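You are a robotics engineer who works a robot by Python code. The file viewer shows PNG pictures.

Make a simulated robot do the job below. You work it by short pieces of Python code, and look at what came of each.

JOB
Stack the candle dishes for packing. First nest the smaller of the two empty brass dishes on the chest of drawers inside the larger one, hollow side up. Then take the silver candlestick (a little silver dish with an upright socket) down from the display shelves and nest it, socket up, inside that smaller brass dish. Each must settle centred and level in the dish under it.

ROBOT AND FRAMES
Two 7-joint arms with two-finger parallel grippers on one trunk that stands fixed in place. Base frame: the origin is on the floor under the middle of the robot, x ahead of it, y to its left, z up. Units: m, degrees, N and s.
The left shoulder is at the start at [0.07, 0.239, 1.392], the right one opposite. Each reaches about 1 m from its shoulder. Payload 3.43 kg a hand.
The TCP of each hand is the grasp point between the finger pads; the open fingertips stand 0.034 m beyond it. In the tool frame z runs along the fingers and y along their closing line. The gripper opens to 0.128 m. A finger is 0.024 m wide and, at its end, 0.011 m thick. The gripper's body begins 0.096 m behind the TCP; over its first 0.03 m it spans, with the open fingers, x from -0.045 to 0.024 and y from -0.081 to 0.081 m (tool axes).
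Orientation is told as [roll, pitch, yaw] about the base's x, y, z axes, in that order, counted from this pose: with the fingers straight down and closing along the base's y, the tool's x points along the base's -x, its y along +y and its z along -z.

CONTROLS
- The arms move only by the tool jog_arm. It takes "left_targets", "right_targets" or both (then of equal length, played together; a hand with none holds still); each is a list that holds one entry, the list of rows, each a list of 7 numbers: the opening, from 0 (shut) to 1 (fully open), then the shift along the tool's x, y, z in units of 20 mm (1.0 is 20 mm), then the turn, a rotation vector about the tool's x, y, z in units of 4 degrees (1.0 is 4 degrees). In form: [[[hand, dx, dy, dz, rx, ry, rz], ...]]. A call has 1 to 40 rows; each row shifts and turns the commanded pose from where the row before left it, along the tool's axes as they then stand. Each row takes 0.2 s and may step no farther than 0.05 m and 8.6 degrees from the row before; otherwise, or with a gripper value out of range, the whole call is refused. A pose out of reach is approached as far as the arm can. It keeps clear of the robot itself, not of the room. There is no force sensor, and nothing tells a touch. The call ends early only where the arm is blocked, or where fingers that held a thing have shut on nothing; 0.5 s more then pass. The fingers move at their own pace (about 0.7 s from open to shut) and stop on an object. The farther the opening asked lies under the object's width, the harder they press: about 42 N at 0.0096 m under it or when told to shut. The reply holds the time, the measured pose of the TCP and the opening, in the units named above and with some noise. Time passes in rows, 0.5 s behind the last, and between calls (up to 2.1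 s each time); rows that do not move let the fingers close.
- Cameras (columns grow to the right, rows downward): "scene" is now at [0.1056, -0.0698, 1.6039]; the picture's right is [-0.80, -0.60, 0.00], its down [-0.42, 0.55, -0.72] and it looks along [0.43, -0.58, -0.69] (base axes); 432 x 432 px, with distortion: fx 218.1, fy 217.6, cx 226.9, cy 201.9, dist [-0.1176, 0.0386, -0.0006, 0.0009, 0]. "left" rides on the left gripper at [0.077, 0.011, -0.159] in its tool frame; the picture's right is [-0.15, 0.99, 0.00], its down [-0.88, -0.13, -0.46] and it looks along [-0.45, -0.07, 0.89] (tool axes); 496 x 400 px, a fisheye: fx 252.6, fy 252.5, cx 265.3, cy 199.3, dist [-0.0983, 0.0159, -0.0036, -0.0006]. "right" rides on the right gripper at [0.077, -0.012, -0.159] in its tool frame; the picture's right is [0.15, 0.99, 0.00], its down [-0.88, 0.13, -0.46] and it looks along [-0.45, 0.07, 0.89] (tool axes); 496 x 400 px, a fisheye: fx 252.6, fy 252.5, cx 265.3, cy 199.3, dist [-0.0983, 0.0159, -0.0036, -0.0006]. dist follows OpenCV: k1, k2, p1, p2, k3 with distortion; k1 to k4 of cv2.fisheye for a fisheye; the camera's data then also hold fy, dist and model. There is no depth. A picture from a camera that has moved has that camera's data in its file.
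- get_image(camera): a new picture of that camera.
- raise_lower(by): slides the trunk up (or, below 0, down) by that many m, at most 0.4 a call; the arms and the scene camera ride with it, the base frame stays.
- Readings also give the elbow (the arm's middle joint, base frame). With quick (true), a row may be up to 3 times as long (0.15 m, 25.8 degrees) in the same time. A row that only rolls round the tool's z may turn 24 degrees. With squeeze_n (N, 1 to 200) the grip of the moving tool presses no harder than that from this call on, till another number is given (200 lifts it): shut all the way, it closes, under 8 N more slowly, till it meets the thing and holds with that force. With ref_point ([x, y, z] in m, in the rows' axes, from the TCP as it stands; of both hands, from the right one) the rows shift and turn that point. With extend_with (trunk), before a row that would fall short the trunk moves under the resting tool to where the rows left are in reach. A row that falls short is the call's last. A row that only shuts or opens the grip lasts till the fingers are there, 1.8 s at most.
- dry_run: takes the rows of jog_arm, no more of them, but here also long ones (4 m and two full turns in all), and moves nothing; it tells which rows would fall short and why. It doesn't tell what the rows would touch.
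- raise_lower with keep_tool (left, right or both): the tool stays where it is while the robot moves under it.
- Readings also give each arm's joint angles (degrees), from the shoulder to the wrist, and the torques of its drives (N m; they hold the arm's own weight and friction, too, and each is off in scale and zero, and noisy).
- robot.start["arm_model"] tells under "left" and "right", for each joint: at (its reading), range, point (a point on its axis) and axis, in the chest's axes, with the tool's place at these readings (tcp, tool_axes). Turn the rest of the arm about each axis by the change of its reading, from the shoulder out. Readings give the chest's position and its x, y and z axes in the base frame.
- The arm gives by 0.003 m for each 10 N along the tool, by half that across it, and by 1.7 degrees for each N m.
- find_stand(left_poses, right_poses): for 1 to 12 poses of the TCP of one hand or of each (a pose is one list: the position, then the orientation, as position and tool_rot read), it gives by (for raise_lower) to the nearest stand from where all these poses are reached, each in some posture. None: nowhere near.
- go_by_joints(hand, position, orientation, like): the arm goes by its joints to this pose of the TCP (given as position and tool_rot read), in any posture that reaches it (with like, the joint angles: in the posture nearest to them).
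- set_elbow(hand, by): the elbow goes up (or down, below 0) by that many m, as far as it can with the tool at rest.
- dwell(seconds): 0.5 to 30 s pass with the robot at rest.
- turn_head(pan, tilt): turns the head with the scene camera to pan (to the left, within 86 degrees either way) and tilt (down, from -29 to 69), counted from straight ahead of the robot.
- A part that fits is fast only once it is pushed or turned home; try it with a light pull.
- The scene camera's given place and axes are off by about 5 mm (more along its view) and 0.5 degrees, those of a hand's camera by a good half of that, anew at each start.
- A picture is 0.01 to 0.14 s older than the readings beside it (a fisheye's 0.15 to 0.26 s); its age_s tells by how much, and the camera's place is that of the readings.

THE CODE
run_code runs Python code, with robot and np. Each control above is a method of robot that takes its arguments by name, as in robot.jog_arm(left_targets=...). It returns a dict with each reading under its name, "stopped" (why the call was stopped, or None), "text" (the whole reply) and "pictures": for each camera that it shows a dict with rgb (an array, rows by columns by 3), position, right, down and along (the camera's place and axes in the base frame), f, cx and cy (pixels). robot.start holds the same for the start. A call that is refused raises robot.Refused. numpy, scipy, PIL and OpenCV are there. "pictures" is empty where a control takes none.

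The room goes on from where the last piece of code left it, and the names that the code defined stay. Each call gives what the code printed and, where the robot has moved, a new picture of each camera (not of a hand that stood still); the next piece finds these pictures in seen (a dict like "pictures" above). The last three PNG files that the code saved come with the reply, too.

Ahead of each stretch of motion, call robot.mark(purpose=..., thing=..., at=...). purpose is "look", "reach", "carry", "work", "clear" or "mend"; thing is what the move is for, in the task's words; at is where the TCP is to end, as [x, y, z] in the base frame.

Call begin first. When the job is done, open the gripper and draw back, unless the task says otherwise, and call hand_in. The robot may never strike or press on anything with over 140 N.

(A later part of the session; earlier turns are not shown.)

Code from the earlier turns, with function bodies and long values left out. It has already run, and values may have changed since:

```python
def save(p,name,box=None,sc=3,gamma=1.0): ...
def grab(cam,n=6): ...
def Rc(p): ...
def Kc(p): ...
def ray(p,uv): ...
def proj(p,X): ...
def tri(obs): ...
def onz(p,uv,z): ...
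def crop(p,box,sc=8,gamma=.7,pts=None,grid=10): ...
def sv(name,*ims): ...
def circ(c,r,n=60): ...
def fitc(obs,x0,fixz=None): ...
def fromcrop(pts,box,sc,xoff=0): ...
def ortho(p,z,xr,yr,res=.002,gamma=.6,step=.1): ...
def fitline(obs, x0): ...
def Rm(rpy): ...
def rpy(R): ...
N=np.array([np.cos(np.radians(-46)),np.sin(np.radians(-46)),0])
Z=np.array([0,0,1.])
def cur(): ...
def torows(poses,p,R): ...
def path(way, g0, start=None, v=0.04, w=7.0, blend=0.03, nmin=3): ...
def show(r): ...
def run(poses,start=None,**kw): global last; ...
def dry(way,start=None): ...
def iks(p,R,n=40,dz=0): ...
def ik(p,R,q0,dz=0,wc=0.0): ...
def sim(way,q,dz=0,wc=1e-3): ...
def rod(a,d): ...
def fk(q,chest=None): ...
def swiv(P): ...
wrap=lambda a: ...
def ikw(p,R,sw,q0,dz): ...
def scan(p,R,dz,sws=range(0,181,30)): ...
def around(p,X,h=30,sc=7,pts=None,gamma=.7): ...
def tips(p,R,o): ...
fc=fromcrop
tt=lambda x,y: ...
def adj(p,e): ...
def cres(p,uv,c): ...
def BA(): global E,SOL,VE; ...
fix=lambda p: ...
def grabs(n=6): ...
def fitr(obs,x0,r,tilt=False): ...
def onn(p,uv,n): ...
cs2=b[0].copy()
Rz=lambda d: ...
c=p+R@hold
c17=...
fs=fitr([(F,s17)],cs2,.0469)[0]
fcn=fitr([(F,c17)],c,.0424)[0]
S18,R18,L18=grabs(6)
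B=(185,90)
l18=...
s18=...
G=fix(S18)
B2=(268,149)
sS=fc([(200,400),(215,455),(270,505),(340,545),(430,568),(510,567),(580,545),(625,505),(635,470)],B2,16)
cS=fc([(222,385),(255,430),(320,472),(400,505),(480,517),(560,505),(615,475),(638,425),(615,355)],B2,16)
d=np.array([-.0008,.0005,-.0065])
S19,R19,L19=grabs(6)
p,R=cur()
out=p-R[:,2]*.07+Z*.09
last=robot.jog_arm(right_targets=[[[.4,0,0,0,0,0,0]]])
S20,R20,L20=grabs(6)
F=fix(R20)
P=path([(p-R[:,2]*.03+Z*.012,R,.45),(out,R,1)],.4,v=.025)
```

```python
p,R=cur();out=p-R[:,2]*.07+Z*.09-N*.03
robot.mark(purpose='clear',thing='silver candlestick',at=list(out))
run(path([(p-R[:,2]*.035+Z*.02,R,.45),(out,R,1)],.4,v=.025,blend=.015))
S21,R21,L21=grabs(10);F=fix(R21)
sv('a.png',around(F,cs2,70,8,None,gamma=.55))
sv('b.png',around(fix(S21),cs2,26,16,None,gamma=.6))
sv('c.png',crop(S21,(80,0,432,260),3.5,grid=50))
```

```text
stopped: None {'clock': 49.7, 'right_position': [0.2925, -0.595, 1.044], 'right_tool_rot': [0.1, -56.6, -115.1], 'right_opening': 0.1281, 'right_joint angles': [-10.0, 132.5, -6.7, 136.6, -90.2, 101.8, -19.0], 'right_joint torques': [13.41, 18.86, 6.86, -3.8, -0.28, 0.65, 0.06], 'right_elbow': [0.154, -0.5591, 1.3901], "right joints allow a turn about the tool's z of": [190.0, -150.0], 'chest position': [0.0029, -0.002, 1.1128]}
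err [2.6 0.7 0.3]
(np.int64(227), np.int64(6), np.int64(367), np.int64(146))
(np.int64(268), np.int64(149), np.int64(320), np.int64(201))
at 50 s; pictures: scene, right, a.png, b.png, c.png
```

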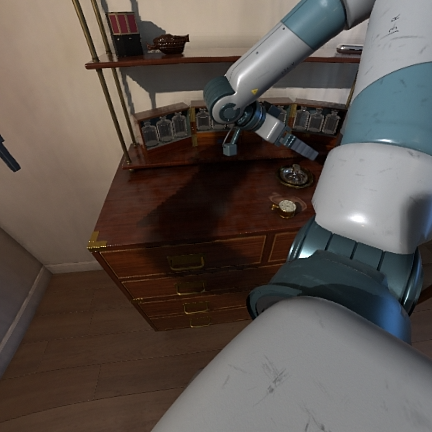

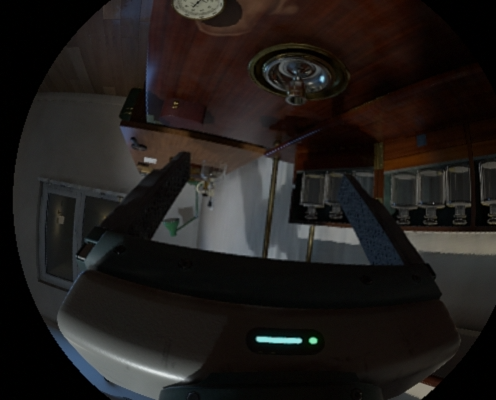

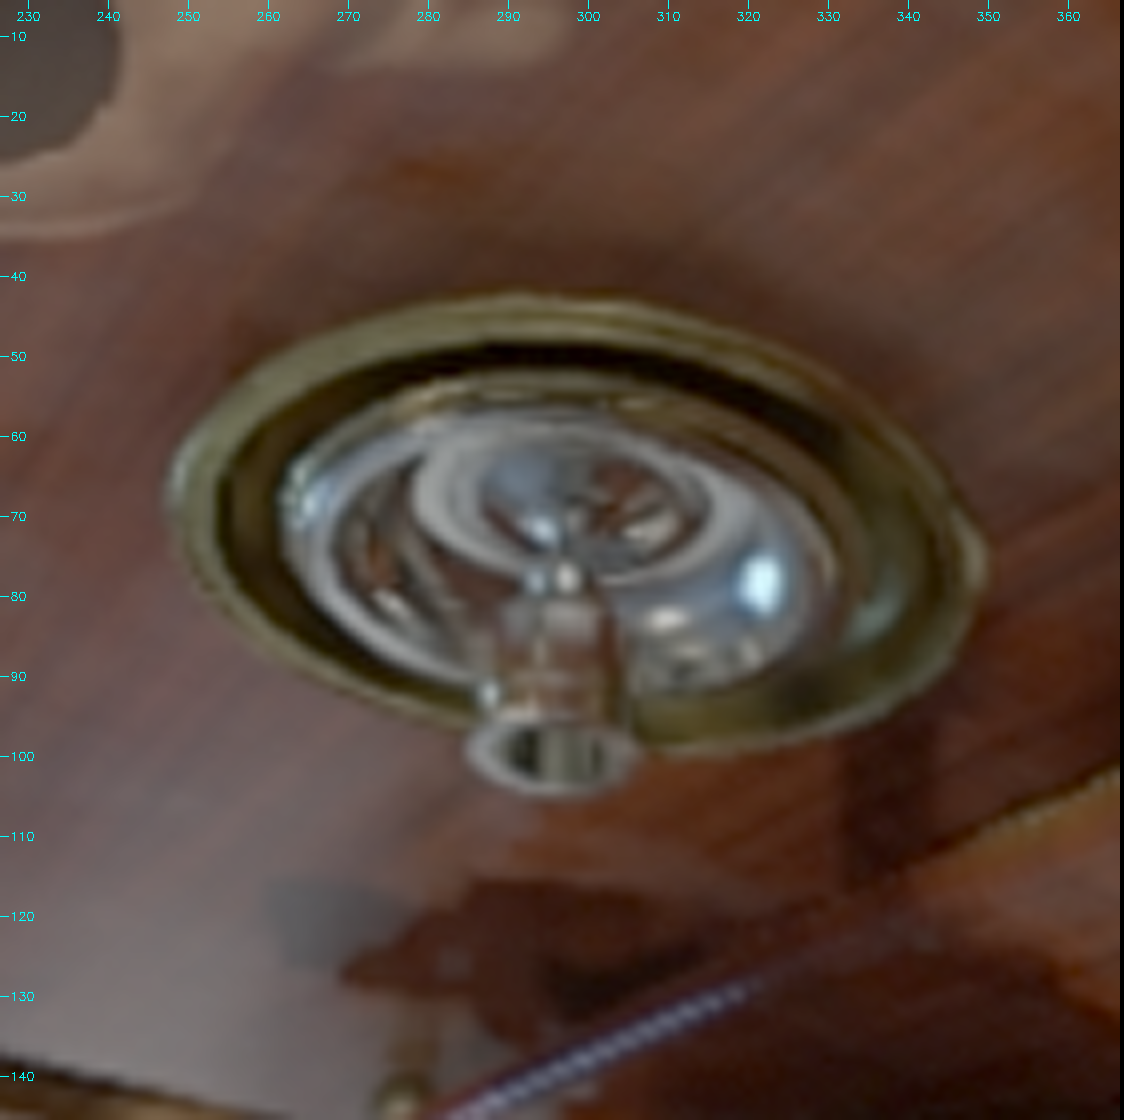

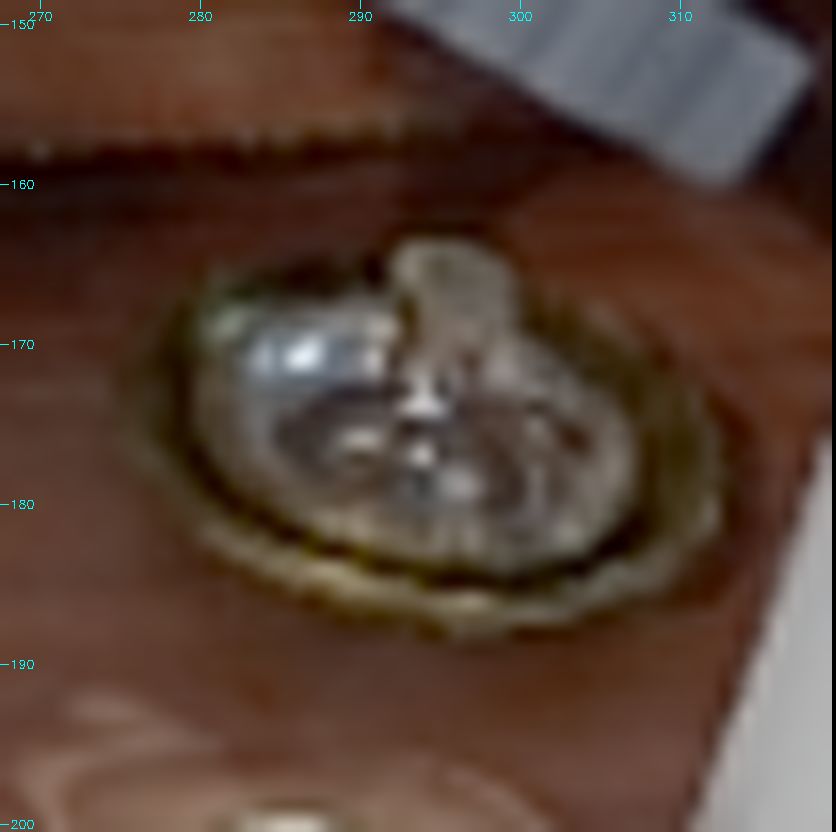

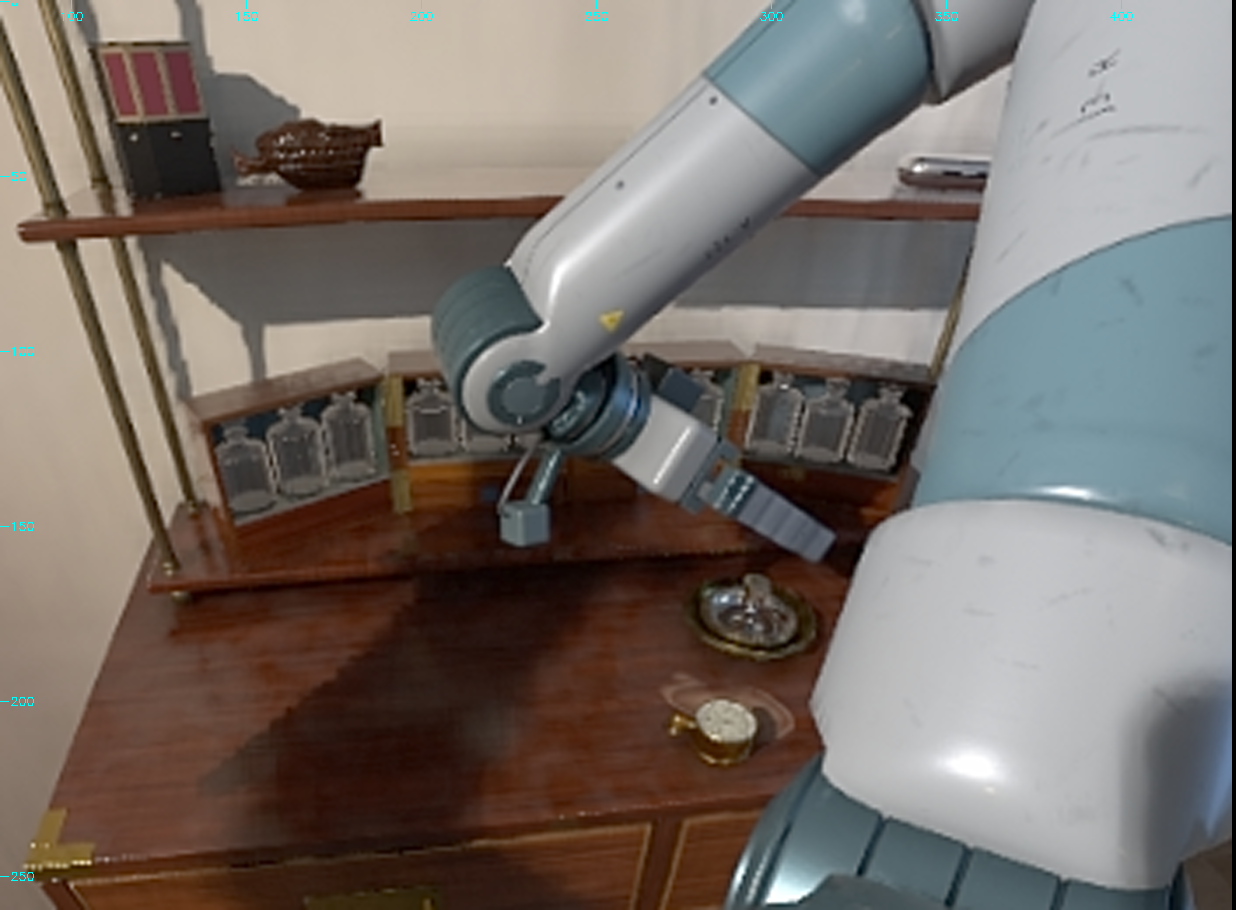

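```python
B=(227,6)
l21=fc([(162,500),(185,430),(260,360),(370,312),(520,289),(660,303),(790,350),(900,425),(965,505),(991,570),(955,660),(870,725),(760,752),(660,756),(430,728),(310,680),(200,595)],B,8)
s21=fc([(276,505),(300,452),(360,408),(440,377),(550,367),(660,383),(770,428),(850,500),(880,570)],B,8)
c21=fc([(290,520),(315,470),(380,432),(460,412),(560,409),(660,428),(750,467),(815,525),(840,590),(810,655),(745,688),(670,697),(450,688),(370,650),(312,590)],B,8)
for nm,pts_,r_ in(('large',l21,.0645),('small',s21,.0469),('silver',c21,.0424)):
    print(nm,fitr([(F,pts_)],cs2,r_),fitr([(F,pts_)],cs2,r_,True))
print('socket top',tri([(F,fc([(554,757)],B,8)[0]),(fix(S21),fc([(452,270)],(268,149),16)[0])]))
```

```text
large (array([ 0.2842, -0.6796,  0.8821]), np.float64(0.48)) (array([ 0.2836, -0.6813,  0.8808, -0.0177, -0.0081]), np.float64(0.34))
small (array([ 0.2842, -0.6797,  0.8807]), np.float64(0.23)) (array([ 0.2846, -0.6787,  0.8843, -0.0667,  0.0054]), np.float64(0.1))
silver (array([ 0.2828, -0.6781,  0.8858]), np.float64(0.41)) (array([ 0.2829, -0.6776,  0.8862,  0.0028, -0.0094]), np.float64(0.39))
socket top (array([ 0.2829, -0.6806,  0.9196]), [array([-0. , -0.1]), array([ 0., -0.])])
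at 50 s; pictures: none, as the robot has not moved
```

Request:
hand_in()

```text
Handed in.
```

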